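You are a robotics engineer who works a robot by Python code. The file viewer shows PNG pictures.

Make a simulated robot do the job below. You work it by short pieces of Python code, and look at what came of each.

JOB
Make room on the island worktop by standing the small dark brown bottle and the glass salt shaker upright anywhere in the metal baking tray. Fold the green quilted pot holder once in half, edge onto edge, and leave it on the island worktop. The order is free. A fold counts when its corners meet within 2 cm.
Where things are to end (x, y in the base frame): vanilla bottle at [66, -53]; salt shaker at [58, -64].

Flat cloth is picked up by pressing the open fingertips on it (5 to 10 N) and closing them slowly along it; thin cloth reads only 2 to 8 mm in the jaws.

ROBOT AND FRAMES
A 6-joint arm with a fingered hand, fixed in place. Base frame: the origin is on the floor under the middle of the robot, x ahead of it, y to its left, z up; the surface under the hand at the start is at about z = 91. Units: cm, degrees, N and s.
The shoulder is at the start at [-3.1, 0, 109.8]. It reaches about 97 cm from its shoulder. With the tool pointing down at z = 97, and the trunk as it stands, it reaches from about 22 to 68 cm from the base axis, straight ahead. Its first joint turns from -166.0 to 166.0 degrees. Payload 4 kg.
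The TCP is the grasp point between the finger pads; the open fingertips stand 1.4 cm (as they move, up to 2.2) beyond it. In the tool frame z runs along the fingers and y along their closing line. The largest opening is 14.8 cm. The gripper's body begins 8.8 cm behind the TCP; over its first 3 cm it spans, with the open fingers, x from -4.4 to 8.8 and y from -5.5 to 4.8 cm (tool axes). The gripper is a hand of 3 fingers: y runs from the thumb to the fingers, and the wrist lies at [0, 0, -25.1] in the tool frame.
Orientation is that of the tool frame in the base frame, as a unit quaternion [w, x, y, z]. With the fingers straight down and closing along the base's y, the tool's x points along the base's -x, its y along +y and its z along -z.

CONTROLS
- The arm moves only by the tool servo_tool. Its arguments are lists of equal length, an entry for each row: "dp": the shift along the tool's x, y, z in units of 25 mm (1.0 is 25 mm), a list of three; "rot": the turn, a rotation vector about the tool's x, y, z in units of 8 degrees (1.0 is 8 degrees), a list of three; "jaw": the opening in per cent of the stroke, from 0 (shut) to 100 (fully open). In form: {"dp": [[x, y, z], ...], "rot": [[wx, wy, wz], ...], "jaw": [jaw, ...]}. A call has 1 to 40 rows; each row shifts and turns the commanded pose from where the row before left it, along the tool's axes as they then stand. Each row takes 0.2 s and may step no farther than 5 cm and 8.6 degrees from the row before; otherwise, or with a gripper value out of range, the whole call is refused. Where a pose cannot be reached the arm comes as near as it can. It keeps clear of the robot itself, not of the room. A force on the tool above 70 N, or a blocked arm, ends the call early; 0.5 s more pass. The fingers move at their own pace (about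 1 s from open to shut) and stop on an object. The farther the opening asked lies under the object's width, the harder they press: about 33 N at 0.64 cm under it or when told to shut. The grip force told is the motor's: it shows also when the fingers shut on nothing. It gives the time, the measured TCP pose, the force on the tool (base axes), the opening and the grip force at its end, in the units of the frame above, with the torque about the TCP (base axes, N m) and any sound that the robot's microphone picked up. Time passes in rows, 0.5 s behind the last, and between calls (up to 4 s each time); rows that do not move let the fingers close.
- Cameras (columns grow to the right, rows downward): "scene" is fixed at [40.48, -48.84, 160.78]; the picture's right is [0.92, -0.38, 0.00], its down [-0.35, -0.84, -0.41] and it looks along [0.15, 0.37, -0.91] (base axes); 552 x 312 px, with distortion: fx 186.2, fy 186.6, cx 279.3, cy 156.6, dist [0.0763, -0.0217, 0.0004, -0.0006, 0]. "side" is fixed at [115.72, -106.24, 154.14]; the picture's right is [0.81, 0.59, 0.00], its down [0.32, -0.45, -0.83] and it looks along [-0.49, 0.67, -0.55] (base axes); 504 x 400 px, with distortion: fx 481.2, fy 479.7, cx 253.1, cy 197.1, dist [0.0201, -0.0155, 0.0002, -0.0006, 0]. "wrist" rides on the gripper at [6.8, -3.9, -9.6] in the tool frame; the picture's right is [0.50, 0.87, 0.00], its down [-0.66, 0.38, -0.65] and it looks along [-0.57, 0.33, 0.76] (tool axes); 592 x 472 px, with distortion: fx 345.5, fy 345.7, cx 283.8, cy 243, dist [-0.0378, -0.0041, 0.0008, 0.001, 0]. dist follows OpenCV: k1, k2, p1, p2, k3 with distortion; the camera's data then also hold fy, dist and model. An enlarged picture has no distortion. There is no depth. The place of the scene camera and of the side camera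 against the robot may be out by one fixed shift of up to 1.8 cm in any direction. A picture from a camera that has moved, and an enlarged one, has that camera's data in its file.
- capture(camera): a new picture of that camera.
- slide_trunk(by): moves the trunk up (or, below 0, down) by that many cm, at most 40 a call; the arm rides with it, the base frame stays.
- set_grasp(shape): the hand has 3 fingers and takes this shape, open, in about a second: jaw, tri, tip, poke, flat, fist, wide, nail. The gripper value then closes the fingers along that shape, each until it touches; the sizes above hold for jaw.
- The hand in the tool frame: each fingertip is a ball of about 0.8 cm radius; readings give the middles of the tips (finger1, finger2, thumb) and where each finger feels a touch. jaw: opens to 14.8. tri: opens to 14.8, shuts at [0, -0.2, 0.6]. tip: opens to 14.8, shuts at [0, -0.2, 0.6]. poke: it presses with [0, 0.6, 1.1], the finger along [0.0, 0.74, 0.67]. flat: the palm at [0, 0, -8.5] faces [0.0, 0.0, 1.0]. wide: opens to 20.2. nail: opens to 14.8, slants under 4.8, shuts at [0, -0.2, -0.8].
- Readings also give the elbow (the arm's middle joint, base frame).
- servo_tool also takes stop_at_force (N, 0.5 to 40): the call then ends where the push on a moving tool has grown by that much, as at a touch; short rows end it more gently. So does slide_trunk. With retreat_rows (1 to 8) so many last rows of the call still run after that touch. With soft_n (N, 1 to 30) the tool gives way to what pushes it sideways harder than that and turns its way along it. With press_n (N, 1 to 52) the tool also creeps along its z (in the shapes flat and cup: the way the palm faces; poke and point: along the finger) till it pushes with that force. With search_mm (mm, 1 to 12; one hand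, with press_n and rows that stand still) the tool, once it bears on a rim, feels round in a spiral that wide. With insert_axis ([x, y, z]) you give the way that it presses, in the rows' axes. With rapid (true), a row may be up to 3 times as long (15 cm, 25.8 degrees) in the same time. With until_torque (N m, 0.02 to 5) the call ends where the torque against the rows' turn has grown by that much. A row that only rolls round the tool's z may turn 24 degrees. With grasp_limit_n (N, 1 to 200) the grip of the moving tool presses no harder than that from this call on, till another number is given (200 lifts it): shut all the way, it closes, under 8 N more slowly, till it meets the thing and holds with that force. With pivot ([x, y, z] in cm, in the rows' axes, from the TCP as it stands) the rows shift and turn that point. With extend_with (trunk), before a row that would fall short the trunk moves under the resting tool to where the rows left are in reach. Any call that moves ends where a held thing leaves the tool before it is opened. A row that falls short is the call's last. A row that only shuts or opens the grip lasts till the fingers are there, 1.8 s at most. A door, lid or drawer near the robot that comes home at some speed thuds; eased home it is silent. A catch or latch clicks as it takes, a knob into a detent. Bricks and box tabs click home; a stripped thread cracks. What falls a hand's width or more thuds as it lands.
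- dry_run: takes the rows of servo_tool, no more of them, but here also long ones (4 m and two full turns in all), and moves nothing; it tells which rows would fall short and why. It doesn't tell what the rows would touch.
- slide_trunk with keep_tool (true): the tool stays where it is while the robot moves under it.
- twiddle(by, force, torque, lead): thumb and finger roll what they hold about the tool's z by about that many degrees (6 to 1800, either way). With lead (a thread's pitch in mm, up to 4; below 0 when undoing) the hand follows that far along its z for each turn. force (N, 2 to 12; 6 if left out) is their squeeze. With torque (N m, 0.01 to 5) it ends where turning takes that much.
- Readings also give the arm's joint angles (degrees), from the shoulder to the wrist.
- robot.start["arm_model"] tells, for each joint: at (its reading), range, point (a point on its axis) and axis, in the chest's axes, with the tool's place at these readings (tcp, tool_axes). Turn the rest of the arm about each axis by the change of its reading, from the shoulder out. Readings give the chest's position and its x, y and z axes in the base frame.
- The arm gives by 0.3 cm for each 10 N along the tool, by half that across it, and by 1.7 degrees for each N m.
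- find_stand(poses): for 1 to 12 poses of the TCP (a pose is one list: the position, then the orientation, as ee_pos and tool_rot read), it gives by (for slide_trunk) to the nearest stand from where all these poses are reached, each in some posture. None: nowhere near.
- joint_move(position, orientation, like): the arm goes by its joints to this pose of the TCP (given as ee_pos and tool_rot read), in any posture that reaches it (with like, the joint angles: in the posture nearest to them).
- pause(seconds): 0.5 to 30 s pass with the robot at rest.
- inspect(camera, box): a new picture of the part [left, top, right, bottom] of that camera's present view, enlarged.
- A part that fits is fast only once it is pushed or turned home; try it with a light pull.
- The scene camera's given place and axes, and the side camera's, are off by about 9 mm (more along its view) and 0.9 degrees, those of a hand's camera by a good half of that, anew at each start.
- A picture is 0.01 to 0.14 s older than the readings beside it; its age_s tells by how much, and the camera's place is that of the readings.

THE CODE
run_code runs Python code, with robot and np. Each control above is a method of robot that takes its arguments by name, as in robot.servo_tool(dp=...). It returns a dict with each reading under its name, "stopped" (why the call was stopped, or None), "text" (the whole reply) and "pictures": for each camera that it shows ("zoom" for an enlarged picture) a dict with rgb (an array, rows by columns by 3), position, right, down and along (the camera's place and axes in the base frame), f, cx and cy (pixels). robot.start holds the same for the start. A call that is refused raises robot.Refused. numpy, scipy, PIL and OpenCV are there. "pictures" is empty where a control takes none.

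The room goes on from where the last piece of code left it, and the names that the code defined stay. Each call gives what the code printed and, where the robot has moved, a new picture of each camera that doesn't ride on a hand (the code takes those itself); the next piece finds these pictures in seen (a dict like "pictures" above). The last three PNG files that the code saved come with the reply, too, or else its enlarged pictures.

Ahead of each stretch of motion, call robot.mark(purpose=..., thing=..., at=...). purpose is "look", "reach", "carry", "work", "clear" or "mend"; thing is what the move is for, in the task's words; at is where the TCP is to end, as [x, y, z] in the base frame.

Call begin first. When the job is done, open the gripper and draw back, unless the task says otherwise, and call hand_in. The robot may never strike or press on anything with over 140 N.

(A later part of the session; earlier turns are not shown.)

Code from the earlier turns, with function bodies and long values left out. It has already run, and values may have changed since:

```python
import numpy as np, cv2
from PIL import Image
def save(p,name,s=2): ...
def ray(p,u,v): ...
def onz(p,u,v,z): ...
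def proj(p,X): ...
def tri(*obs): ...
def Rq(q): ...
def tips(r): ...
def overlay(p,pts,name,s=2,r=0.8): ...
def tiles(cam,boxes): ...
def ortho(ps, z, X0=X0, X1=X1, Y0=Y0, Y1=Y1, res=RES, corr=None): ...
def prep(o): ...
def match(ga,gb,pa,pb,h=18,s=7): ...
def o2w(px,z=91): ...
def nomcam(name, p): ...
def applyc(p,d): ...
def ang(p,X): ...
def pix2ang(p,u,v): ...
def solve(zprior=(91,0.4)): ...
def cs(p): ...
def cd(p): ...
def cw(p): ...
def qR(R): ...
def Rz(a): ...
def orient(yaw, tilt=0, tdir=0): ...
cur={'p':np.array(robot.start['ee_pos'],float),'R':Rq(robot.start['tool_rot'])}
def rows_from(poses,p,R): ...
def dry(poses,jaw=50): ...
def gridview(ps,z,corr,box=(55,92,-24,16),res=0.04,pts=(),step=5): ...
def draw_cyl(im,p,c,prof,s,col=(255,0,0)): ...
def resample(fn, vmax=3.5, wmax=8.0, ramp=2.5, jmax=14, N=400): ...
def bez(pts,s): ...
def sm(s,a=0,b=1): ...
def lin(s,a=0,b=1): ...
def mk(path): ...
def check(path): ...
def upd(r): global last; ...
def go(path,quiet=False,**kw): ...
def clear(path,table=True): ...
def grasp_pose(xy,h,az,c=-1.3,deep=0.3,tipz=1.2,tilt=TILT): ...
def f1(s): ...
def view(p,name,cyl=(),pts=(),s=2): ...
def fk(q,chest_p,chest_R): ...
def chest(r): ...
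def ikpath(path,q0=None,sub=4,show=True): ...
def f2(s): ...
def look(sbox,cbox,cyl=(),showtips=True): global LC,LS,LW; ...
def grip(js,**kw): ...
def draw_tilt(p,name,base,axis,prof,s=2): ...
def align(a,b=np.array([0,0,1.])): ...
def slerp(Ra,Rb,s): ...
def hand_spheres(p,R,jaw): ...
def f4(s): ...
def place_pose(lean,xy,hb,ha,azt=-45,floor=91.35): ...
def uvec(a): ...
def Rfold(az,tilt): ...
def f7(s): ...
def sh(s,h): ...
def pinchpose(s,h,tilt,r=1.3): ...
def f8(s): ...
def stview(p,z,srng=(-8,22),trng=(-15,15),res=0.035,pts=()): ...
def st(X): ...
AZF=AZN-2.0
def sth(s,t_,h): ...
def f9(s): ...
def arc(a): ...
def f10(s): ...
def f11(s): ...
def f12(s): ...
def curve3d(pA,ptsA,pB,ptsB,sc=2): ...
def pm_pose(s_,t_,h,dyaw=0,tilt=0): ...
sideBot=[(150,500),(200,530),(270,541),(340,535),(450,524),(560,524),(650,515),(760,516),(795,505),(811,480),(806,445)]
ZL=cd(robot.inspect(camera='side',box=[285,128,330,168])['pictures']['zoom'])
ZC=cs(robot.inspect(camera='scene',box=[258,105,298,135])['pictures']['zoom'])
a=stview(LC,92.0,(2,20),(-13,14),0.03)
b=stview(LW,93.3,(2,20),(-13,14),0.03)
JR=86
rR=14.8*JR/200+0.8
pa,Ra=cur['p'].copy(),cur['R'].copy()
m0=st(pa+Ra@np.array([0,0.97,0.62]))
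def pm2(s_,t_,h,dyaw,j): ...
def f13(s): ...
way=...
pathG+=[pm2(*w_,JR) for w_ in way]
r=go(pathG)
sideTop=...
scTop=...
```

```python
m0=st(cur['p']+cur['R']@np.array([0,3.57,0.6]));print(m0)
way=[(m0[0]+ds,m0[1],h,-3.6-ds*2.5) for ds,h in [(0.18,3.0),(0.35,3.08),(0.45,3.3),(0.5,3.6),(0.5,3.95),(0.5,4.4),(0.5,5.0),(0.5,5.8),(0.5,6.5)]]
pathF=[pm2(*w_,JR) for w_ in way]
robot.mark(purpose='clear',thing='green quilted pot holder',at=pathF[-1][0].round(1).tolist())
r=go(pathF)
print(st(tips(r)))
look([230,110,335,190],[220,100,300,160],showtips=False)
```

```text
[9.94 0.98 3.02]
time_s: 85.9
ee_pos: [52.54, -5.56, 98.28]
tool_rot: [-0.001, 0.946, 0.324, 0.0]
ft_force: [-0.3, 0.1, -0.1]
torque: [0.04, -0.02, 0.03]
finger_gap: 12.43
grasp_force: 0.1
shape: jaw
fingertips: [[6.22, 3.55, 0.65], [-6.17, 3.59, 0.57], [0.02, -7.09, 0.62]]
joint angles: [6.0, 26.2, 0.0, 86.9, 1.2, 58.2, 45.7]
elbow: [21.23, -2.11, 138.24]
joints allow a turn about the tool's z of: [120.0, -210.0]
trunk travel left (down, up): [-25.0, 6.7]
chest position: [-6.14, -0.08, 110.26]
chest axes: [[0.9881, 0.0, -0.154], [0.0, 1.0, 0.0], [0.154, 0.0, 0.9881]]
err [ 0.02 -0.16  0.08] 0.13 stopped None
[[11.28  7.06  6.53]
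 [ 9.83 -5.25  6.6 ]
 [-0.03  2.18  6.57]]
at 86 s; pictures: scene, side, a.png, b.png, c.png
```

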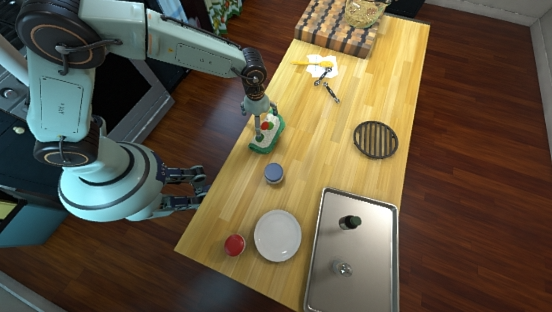

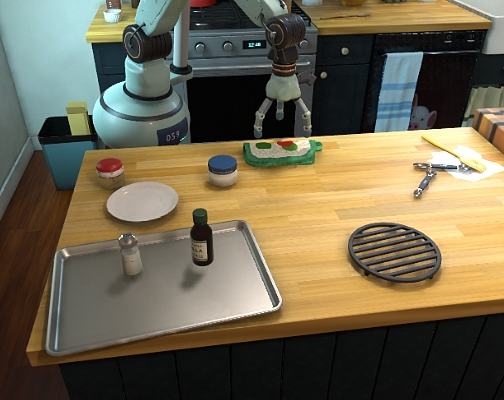

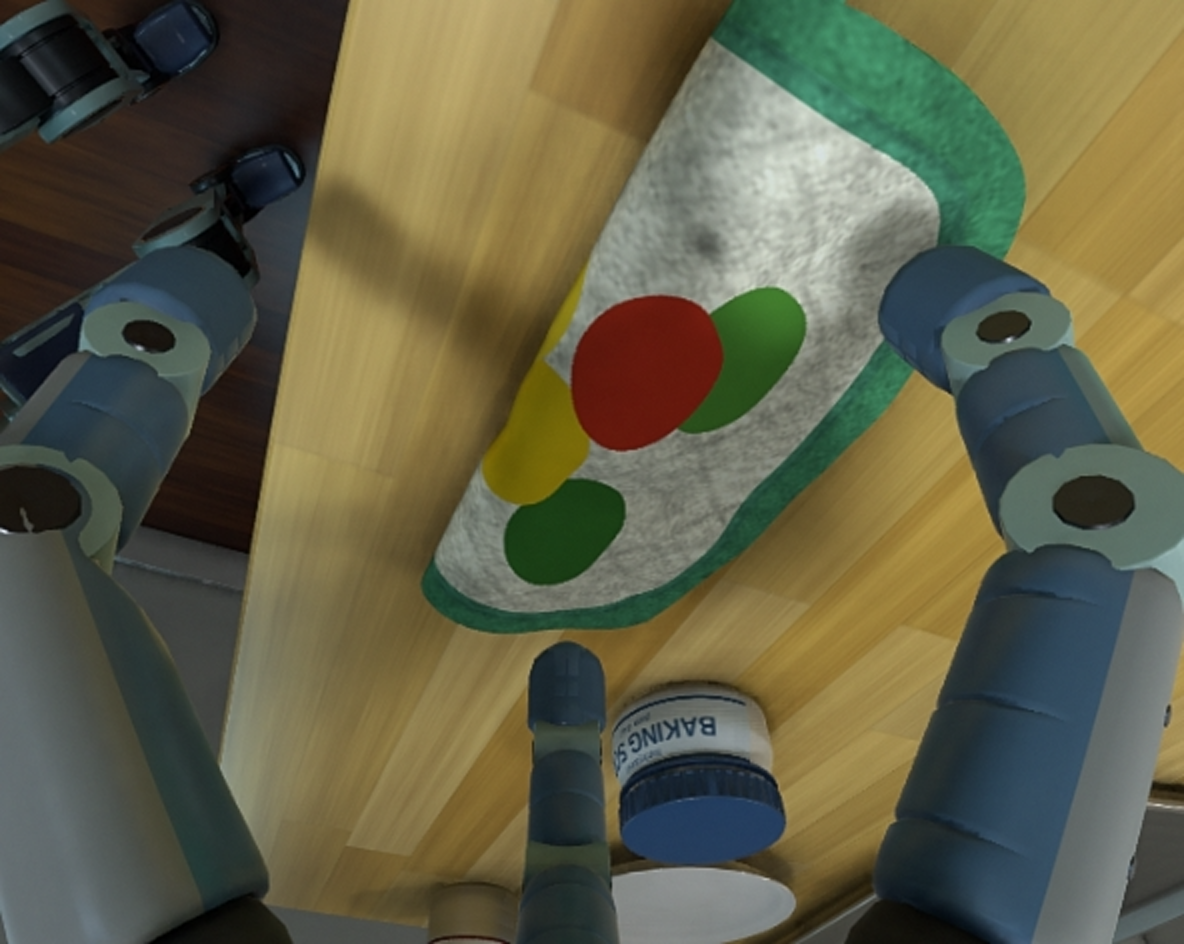

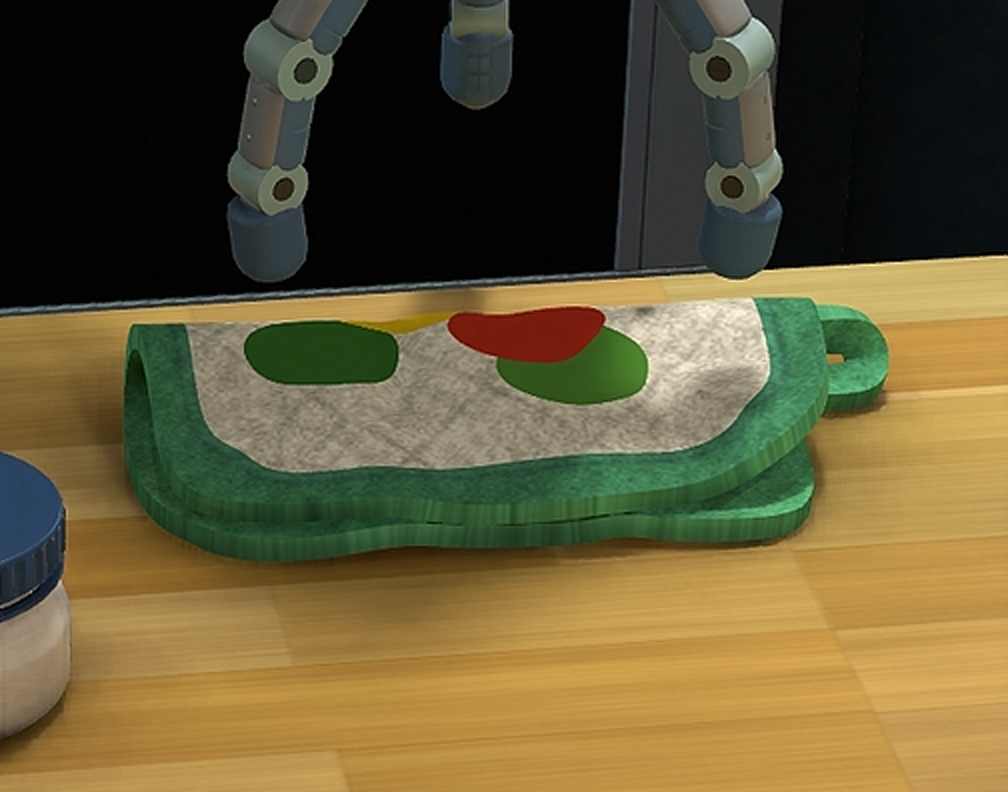

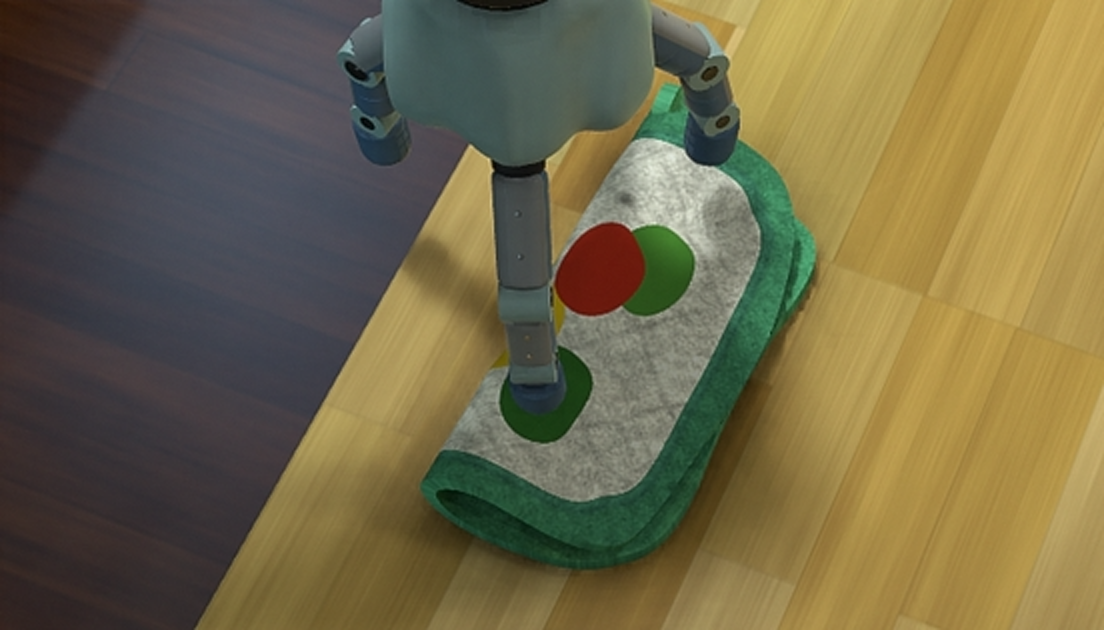

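```python
pa,Ra=cur['p'].copy(),cur['R'].copy()
JR=17;rR=14.8*JR/200+0.8;F1=np.array([0.866*rR,0.5*rR,0.6])
def f1pose(s_,t_,h,dyaw,tilt=0):
    R=orient(AZF+dyaw-60-90,tilt,AZF+dyaw);return sth(s_,t_,h)-R@F1,R,JR
pb,Rb,_=f1pose(8.3,7.4,5.0,-2,-8)
def f14(s): return bez([pa,pa+(pb-pa)*[0.5,0.5,0],pb+[0,0,1.3],pb],s),slerp(Ra,Rb,sm(s,0,0.9)),86+(JR-86)*sm(s,0,0.85)
# lean the hand so that the two rear tips ride higher than the front one
print(st(pb+(Rb@np.array([[0.866*rR,0.5*rR,0.6],[-0.866*rR,0.5*rR,0.6],[0,-rR,0.6]]).T).T))
pathH=resample(f14,vmax=1.6,wmax=8.4,jmax=14,ramp=1.5)
way=[(8.3,7.4,4.5,-2,-8),(8.3,7.4,4.0,-2,-8),(8.33,7.4,3.55,-2,-8),(8.45,7.38,3.2,-2,-8),(8.75,7.35,3.0,-2.5,-8),(9.2,7.3,2.9,-3.2,-8),(9.7,7.22,2.85,-4,-8),(10.2,7.15,2.8,-4.8,-8),(10.7,7.07,2.8,-5.6,-8),(11.15,7.0,2.75,-6.3,-7.5),(11.5,6.95,2.7,-7,-6.5),(11.65,6.92,2.65,-7.2,-5.5)]
pathH+=[f1pose(*w_) for w_ in way]
check(pathH)
robot.mark(purpose='mend',thing='green quilted pot holder',at=pathH[-1][0].round(1).tolist())
r=go(pathH)
print(st(tips(r)))
look([230,110,335,190],[220,100,300,160],showtips=False)
```

```text
[[8.3  7.4  5.  ]
 [5.13 5.84 5.43]
 [5.37 9.39 5.43]]
21 rows; every row is in reach
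fingertips at the last pose, as now bent (base frame): [[62.8, -9.0, 93.2], [51.5, -3.9, 94.2], [61.6, 3.2, 94.3]]
time_s: 90.4
ee_pos: [58.6, -3.24, 94.44]
tool_rot: [-0.032, 0.976, -0.213, -0.034]
ft_force: [-0.3, 1.5, 0.6]
torque: [0.0, 0.03, -0.02]
finger_gap: 2.41
grasp_force: 0.0
shape: jaw
fingertips: [[1.74, 0.96, 0.68], [-1.81, 1.03, 0.55], [0.01, -1.99, 0.61]]
joint angles: [4.9, 40.1, 0.0, 67.8, 5.4, 66.8, 107.5]
elbow: [27.5, -2.18, 131.7]
joints allow a turn about the tool's z of: [60.0, -280.0]
trunk travel left (down, up): [-25.0, 6.7]
chest position: [-6.15, -0.07, 110.26]
chest axes: [[0.9881, 0.0, -0.1539], [0.0, 1.0, -0.0001], [0.1539, 0.0001, 0.9881]]
err [-0.03  0.05 -0.1 ] 0.23 stopped None
[[11.52  6.98  2.48]
 [ 8.25  5.66  2.89]
 [ 8.88  9.12  2.83]]
at 90 s; pictures: scene, side, a.png, b.png, c.png
```

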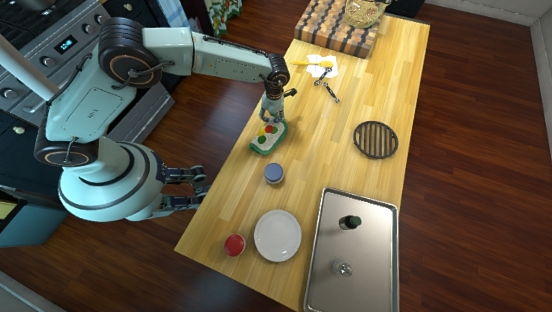

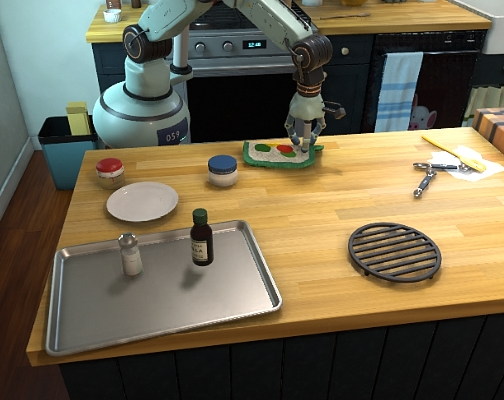

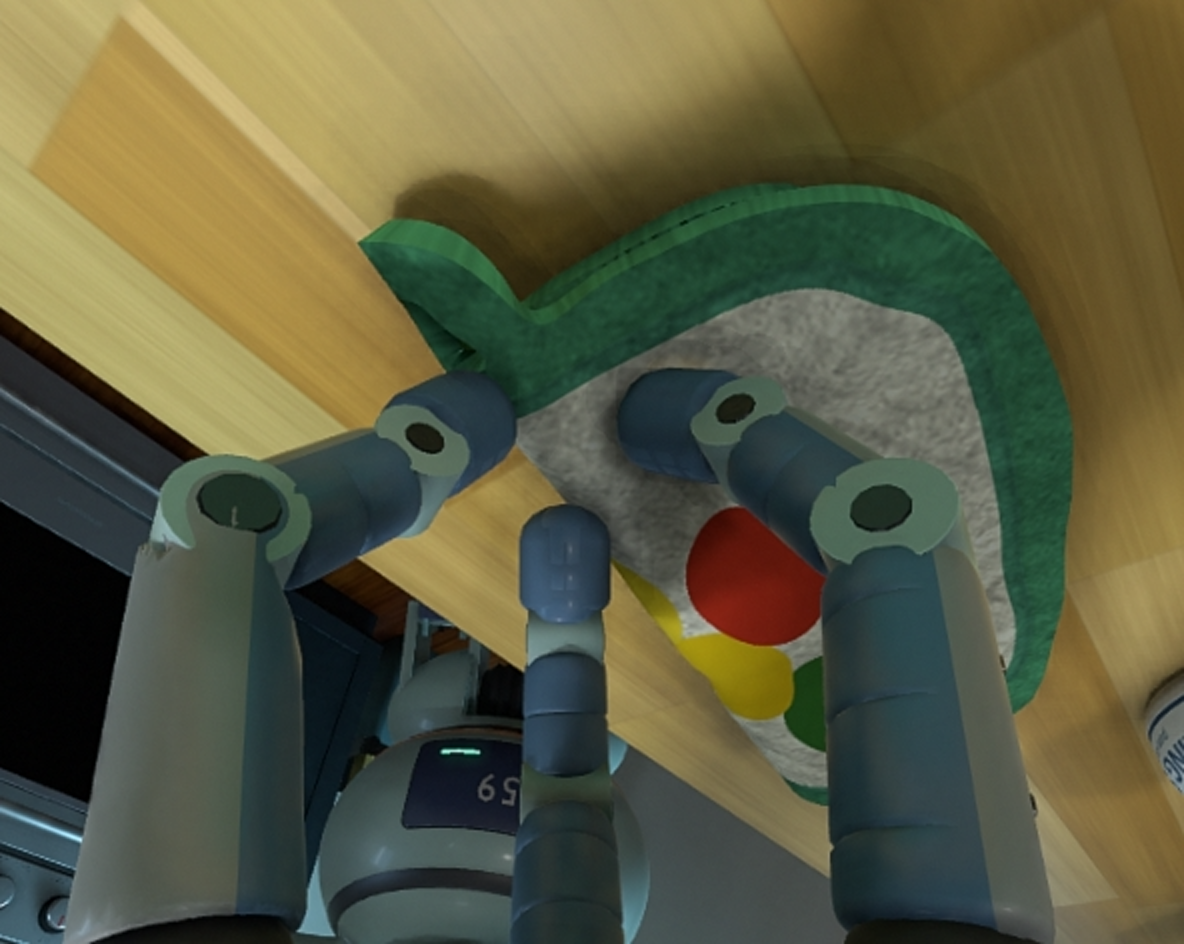

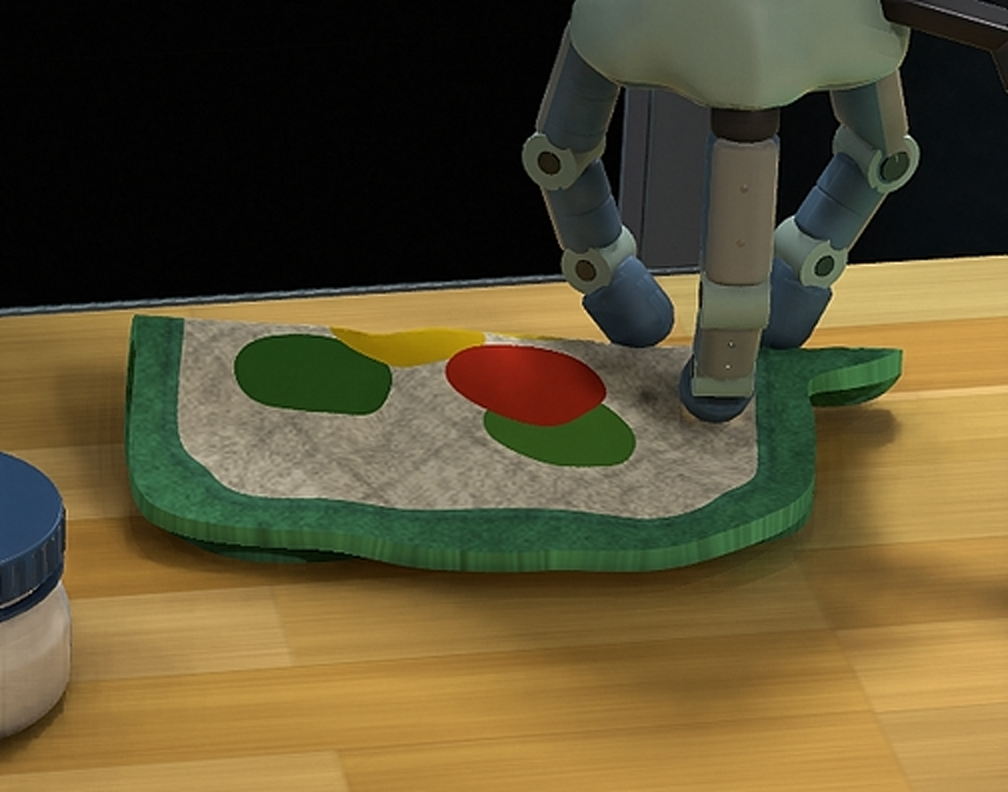

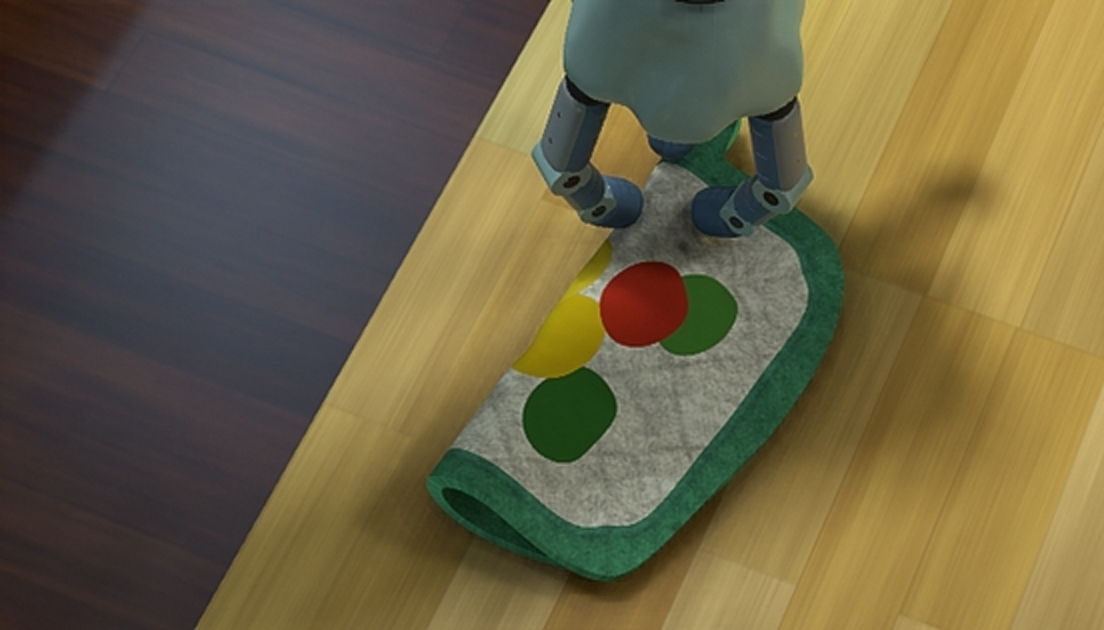

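```python
sideTop=[(135,485),(165,510),(240,525),(340,533),(450,549),(550,550),(620,551),(700,538),(750,519),(790,503),(810,482),(817,450)]
scTop=[(443,482),(490,505),(540,548),(590,573),(615,575),(640,558),(700,485),(760,425),(810,360),(838,300),(838,255),(820,230),(790,208)]
_=curve3d(LS,sideTop,LC,scTop)
a=stview(LC,92.6,(2,20),(-13,14),0.03);b=stview(LW,92.4,(2,20),(-13,14),0.03);Image.fromarray(np.vstack([a,b])).save('a.png')
```

```text
(135, 485) [[13.01, -9.54, 1.3], [13.61, -9.62, 1.64]]
(165, 510) [[14.71, -8.95, 1.43]]
(240, 525) [[15.2, -7.05, 1.07]]
(340, 533) [[15.75, -4.4, 0.93]]
(450, 549) [[16.68, -1.56, 0.75]]
(550, 550) [[17.46, 1.01, 0.97]]
(620, 551) [[17.75, 2.85, 0.96]]
(700, 538) [[17.97, 4.97, 1.32]]
(750, 519) [[17.49, 6.45, 1.53]]
(790, 503) [[16.93, 7.72, 1.62]]
(810, 482) [[15.43, 8.67, 1.36]]
(817, 450) []
at 90 s; pictures: a.png
```

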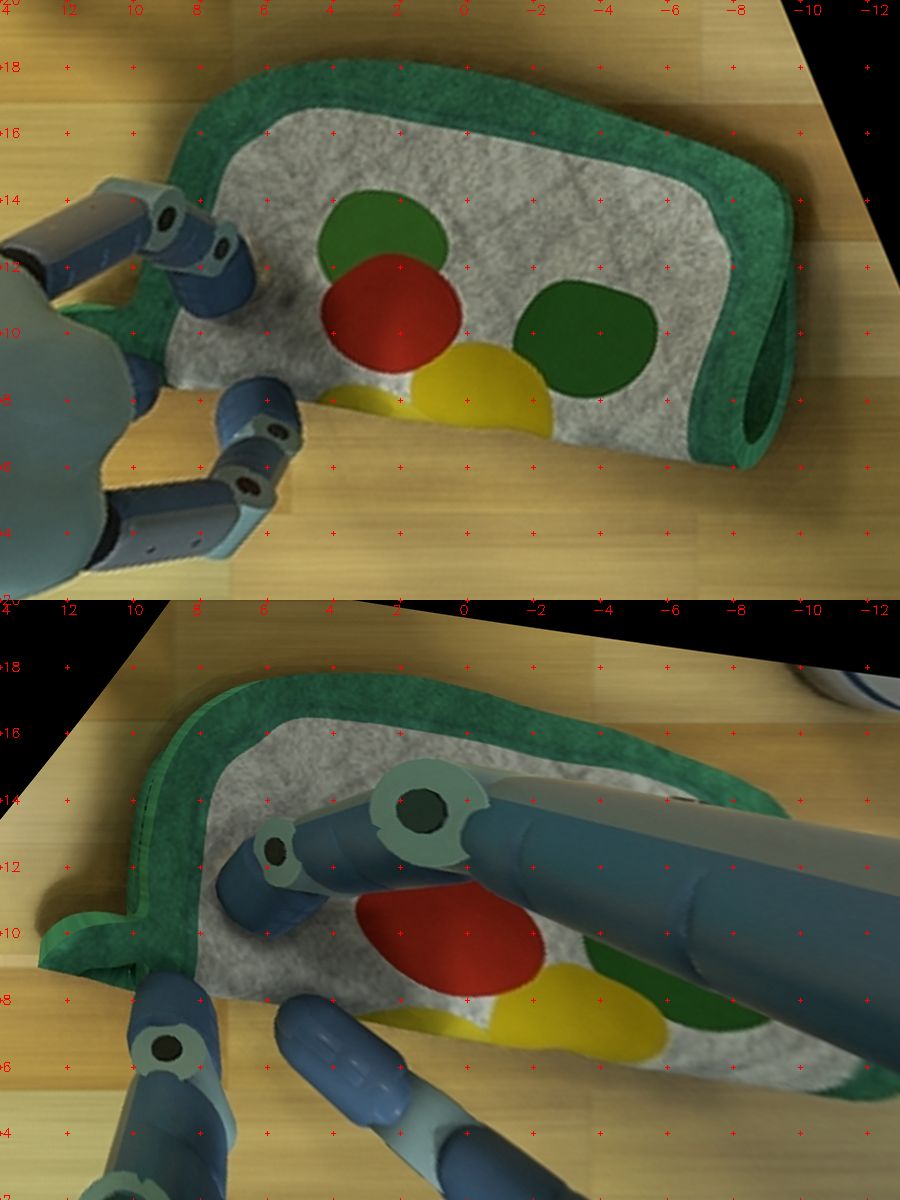

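```python
def f1p(s_,t_,h,dyaw,tilt,j):
    r_=14.8*j/200+0.8;R=orient(AZF+dyaw-60-90,tilt,AZF+dyaw);return sth(s_,t_,h)-R@np.array([0.866*r_,0.5*r_,0.65]),R,j
way=[(11.62,7.0,2.5,-6.5,-5,14.5),(11.65,7.05,2.45,-5.5,-3.5,12.5),(11.65,7.05,2.35,-5,-2,12.5),(11.65,7.05,2.2,-5,-0.5,12.5),(11.65,7.05,2.05,-5,0.5,12.5),(11.65,7.05,1.9,-5,1,12.5),(11.65,7.05,1.75,-5,1,12.5),(11.65,7.05,1.6,-5,1,12.5),(11.65,7.05,1.45,-5,1,12.5)]
pathI=[f1p(*w_) for w_ in way];JR=12.5
robot.mark(purpose='work',thing='green quilted pot holder',at=pathI[-3][0].round(1).tolist())
r=go(pathI,stop_at_force=10,quiet=True)
print(st(tips(r)),r['ft_force'])
r=grip([JR]*9,press_n=15)
print(st(tips(r)))
look([230,110,335,190],[220,100,300,160],showtips=False)
```

```text
err [ 0.17 -0.16  1.19] 5.03 stopped stopped in row 4: the held thing left the tool; the commanded pose is now the measured one
[[11.17  7.15  3.07]
 [ 9.58  6.65  2.99]
 [ 9.71  8.34  2.95]] [0.3, -0.5, 0.6]
time_s: 93.7
ee_pos: [58.78, -3.56, 93.37]
tool_rot: [-0.02, 0.979, -0.201, -0.025]
ft_force: [1.1, -1.3, 14.5]
mean force: [1.13, -0.7, 10.95]
torque: [0.01, -0.04, 0.05]
finger_gap: 1.39
grasp_force: 0.9
shape: jaw
fingertips: [[1.01, 0.54, 0.37], [-0.94, 0.5, 0.42], [0.05, -1.37, 0.48]]
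joint angles: [4.5, 40.7, 0.0, 68.5, 3.7, 64.6, 107.2]
elbow: [27.51, -2.32, 130.92]
joints allow a turn about the tool's z of: [60.0, -280.0]
trunk travel left (down, up): [-25.0, 6.7]
chest position: [-6.13, 0.04, 110.36]
chest axes: [[0.9882, 0.0, -0.1531], [0.0, 1.0, 0.0], [0.1531, 0.0, 0.9882]]
[[11.09  7.03  1.83]
 [ 9.27  6.34  1.89]
 [ 9.48  8.44  1.83]]
at 94 s; pictures: scene, side, a.png, b.png, c.png
```

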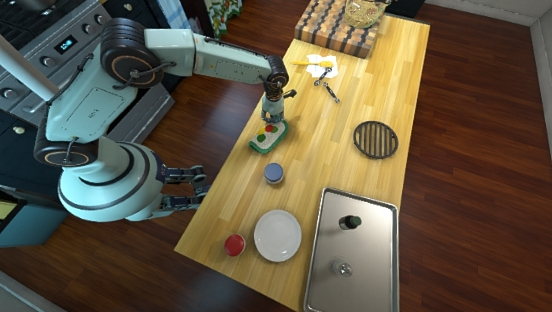

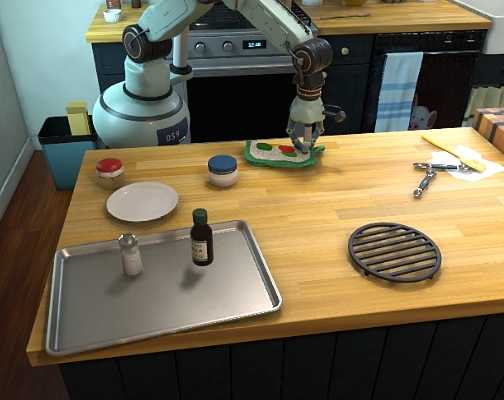

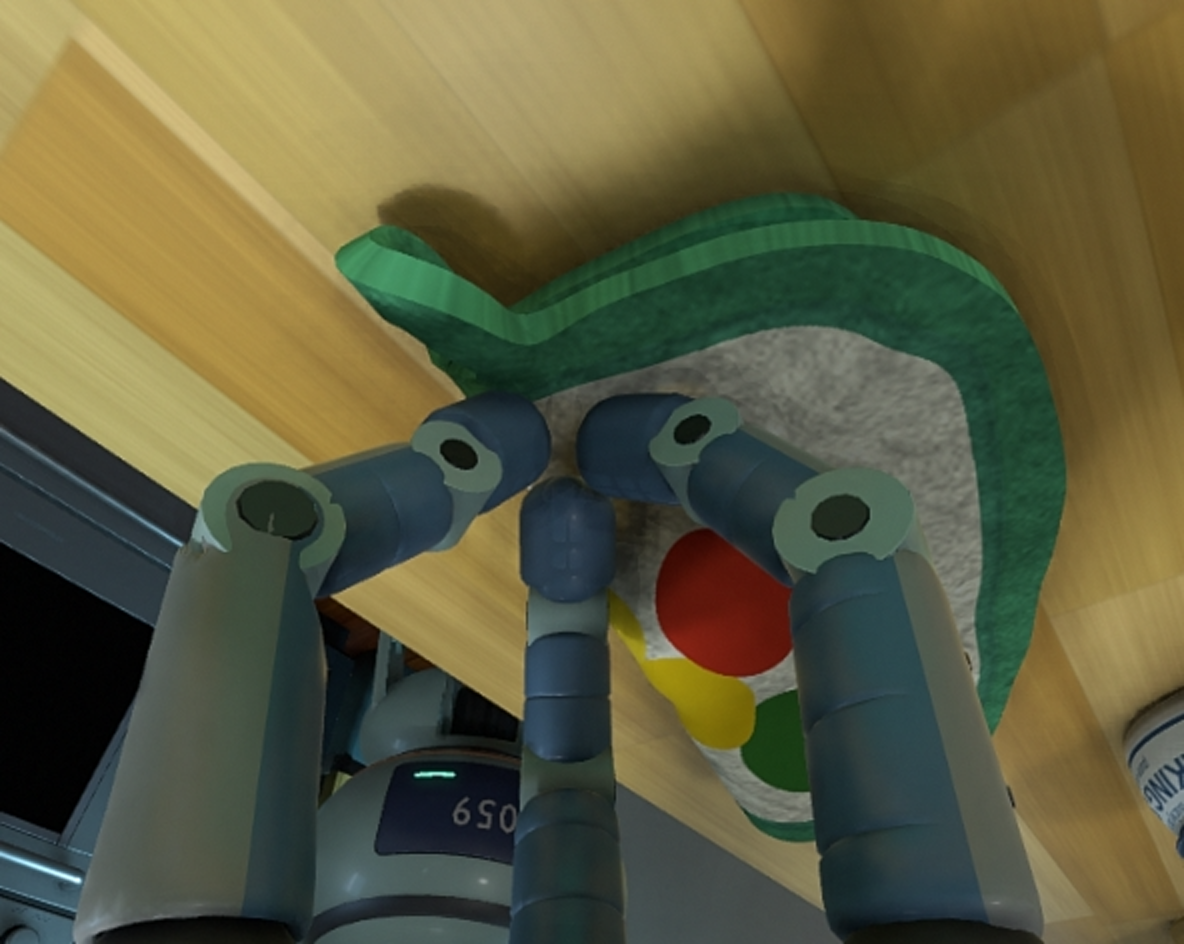

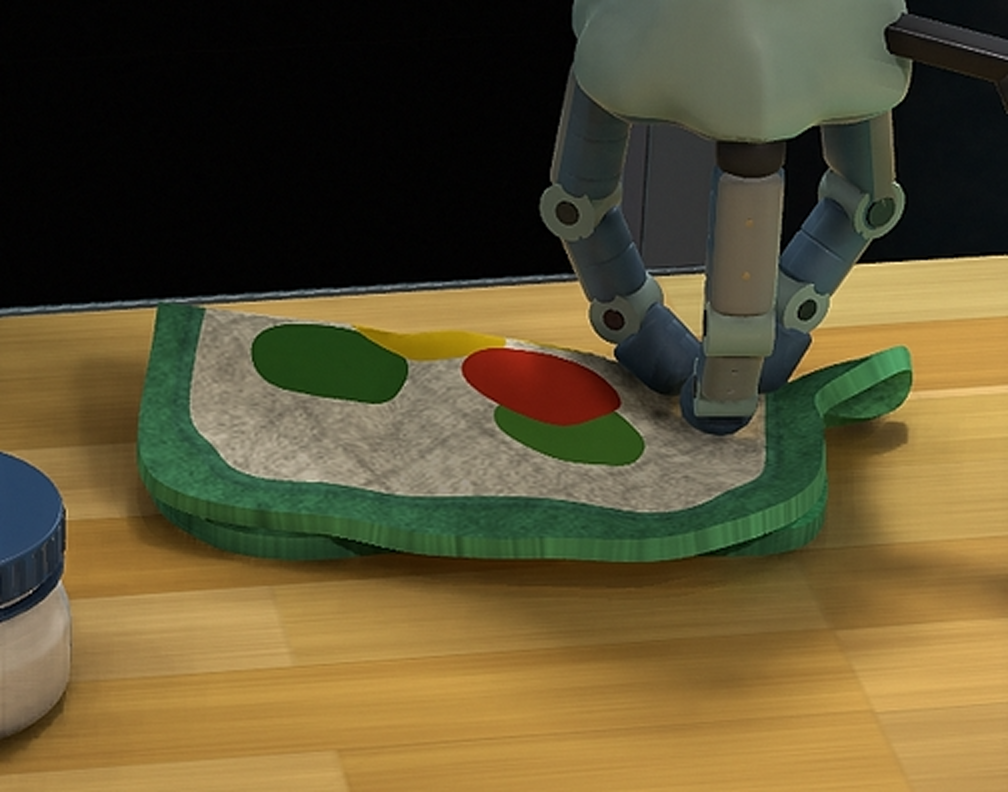

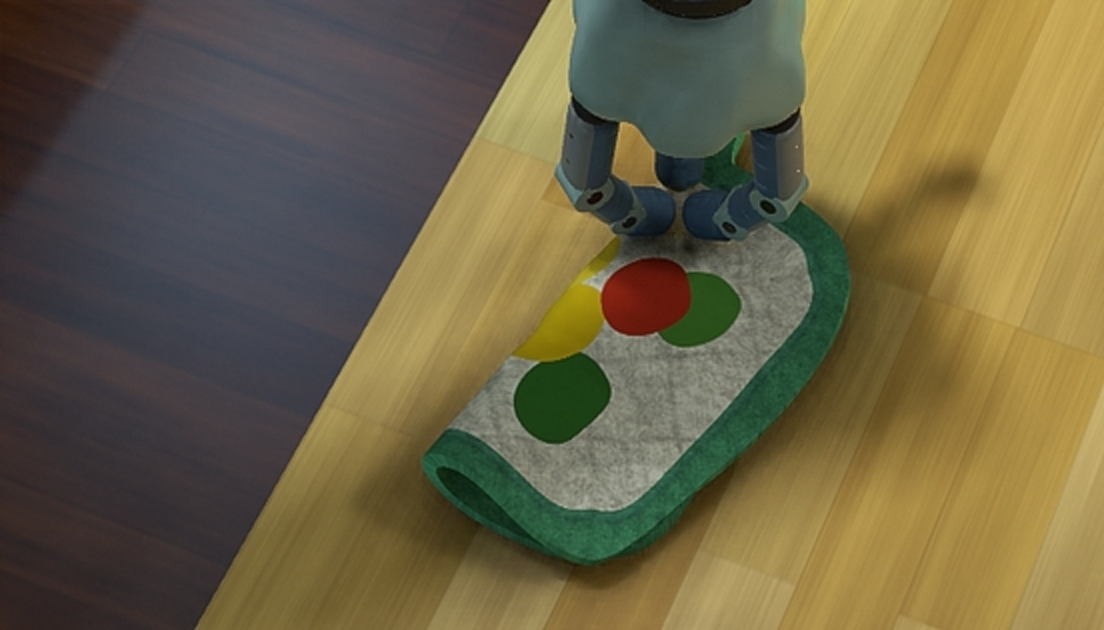

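```python
pa,Ra=cur['p'].copy(),cur['R'].copy()
path=[(pa+[0,0,d],Ra,12.5) for d in (0.5,0.9,1.3,1.7,2.1,2.6,3.2,3.9,4.6)]
robot.mark(purpose='clear',thing='green quilted pot holder',at=path[-1][0].round(1).tolist())
r=go(path)
print(st(tips(r)))
look([230,110,335,190],[220,100,300,160],showtips=False)
```

```text
time_s: 95.5
ee_pos: [58.86, -3.35, 94.96]
tool_rot: [-0.021, 0.979, -0.203, -0.029]
ft_force: [-0.4, 0.5, -0.7]
torque: [0.0, 0.0, 0.03]
finger_gap: 1.76
grasp_force: 0.0
shape: jaw
fingertips: [[1.46, 0.8, 0.56], [-1.54, 0.85, 0.52], [-0.01, -1.73, 0.56]]
joint angles: [4.4, 39.6, 0.0, 67.7, 3.7, 66.8, 107.4]
elbow: [27.45, -2.25, 131.89]
joints allow a turn about the tool's z of: [60.0, -280.0]
trunk travel left (down, up): [-25.0, 6.7]
chest position: [-6.1, 0.02, 110.37]
chest axes: [[0.988, 0.0, -0.1542], [0.0, 1.0, 0.0], [0.1542, 0.0, 0.988]]
stopped in row 7: the held thing left the tool; the commanded pose is now the measured one
err [ 0.08  0.21 -3.01] 0.52 stopped stopped in row 7: the held thing left the tool; the commanded pose is now the measured one
[[11.5   7.16  3.18]
 [ 8.74  6.    3.42]
 [ 9.2   8.96  3.35]]
at 96 s; pictures: scene, side, a.png, b.png, c.png
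```

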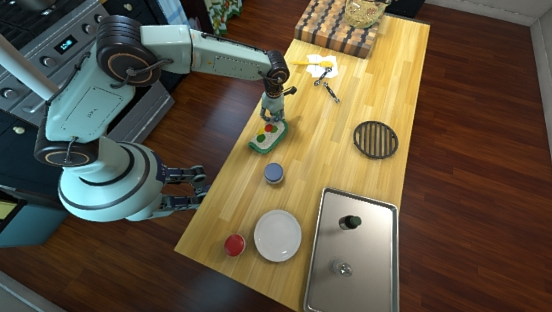

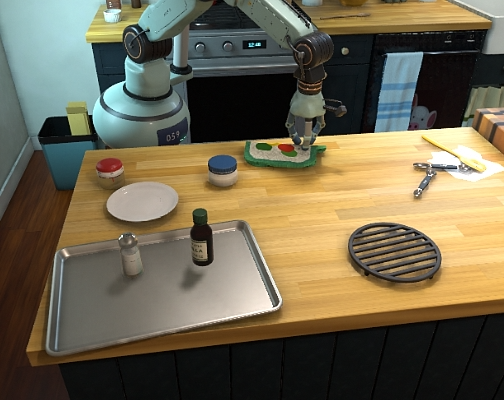

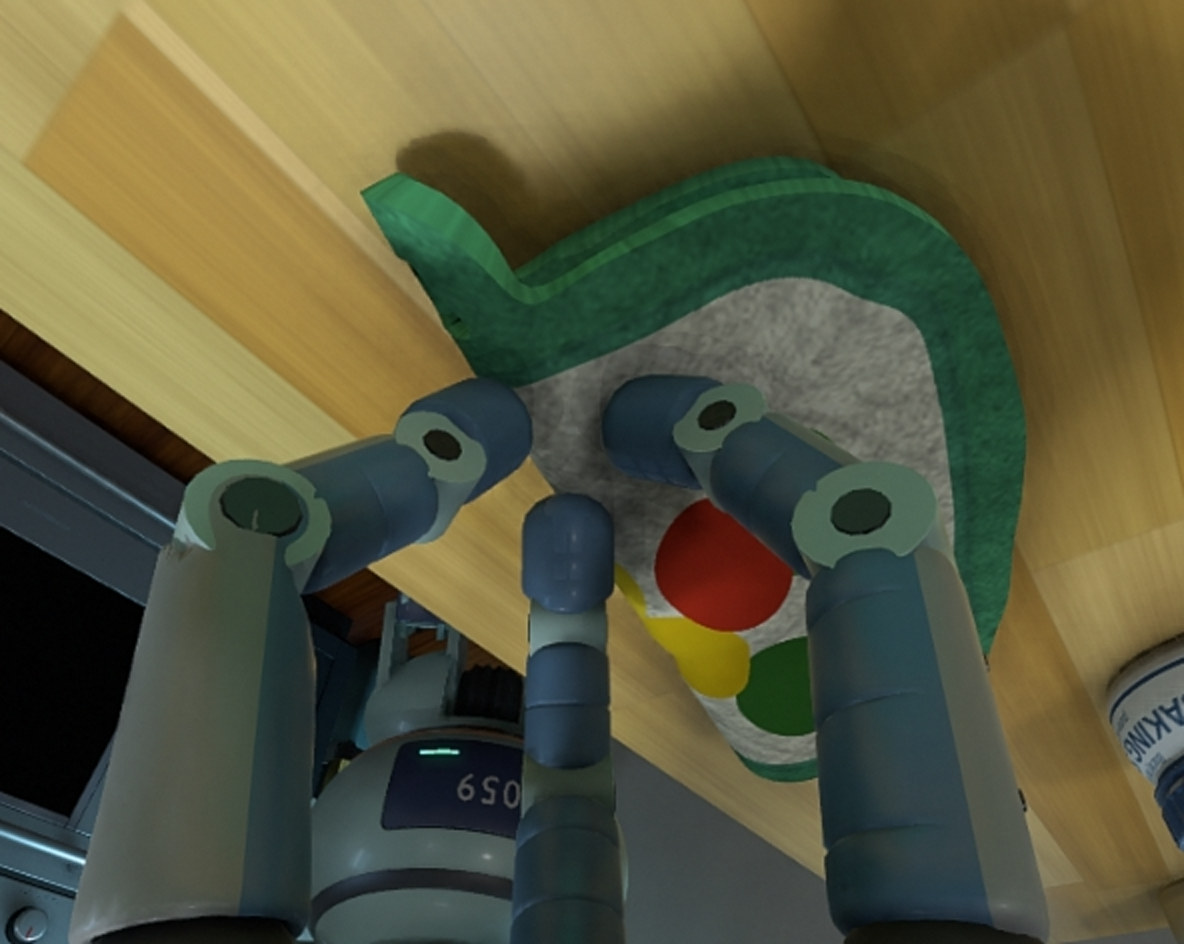

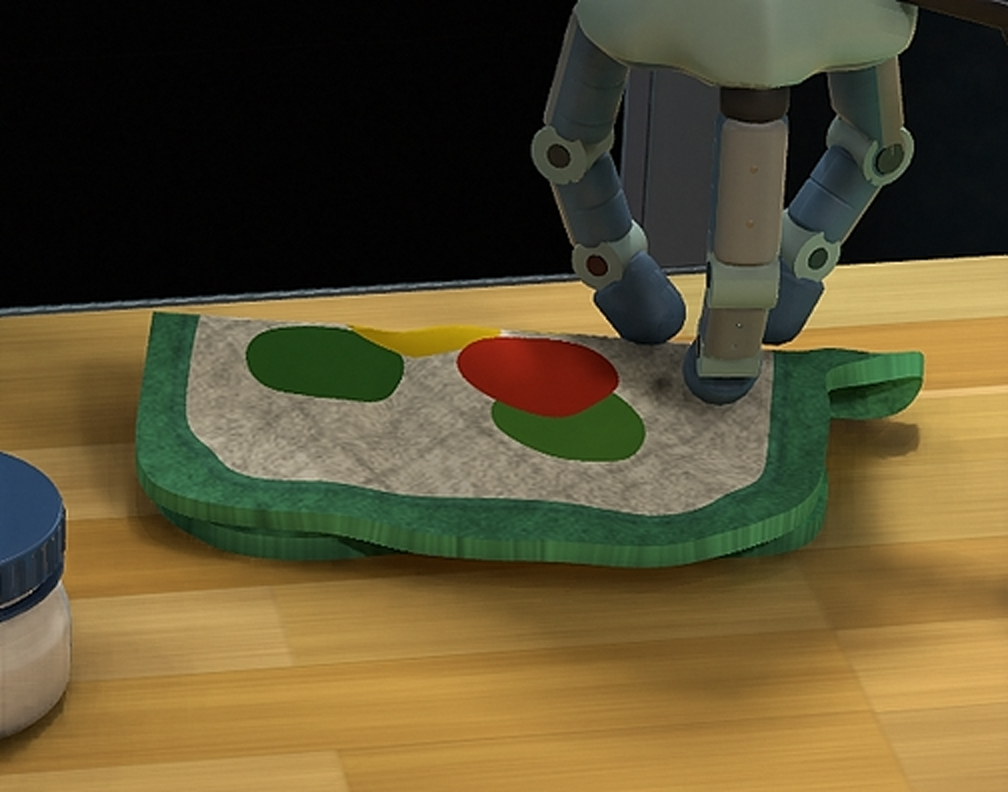

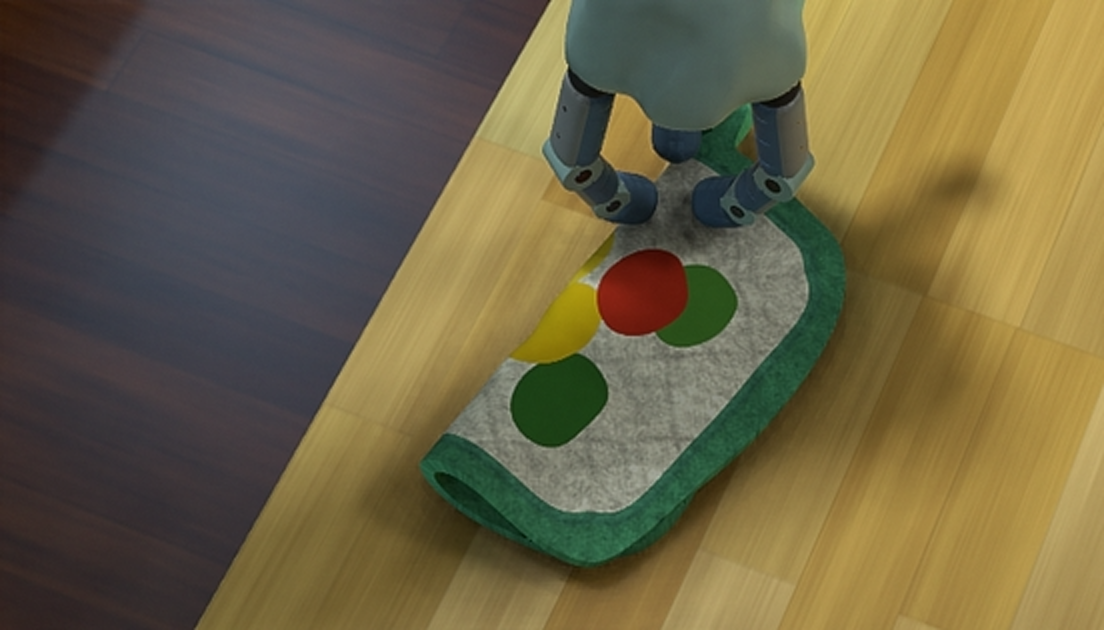

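```python
pa,Ra=cur['p'].copy(),cur['R'].copy()
path=[(pa+[0,0,d],Ra,j) for d,j in [(0.4,12.5),(0.9,12.5),(1.6,14),(2.5,20),(3.5,28),(4.4,36),(5.0,42)]]
r=go(path)
print(st(tips(r)))
look([230,110,335,190],[220,100,300,160],showtips=False)
```

```text
time_s: 97.4
ee_pos: [58.76, -3.38, 100.01]
tool_rot: [-0.021, 0.979, -0.203, -0.028]
ft_force: [-0.4, -0.7, -0.8]
torque: [0.0, 0.0, -0.05]
finger_gap: 6.19
grasp_force: 0.1
shape: jaw
fingertips: [[3.42, 1.91, 0.58], [-3.4, 2.03, 0.65], [0.02, -3.92, 0.65]]
joint angles: [4.5, 36.8, 0.0, 64.3, 3.5, 73.0, 107.8]
elbow: [26.16, -2.02, 133.41]
joints allow a turn about the tool's z of: [60.0, -280.0]
trunk travel left (down, up): [-25.0, 6.7]
chest position: [-6.12, 0.02, 110.37]
chest axes: [[0.9881, 0.0, -0.154], [0.0, 1.0, 0.0], [0.154, 0.0, 0.9881]]
err [-0.1  -0.03  0.05] 0.11 stopped None
[[13.67  6.77  8.06]
 [ 7.4   4.12  8.42]
 [ 8.36 10.91  8.38]]
at 97 s; pictures: scene, side, a.png, b.png, c.png
```

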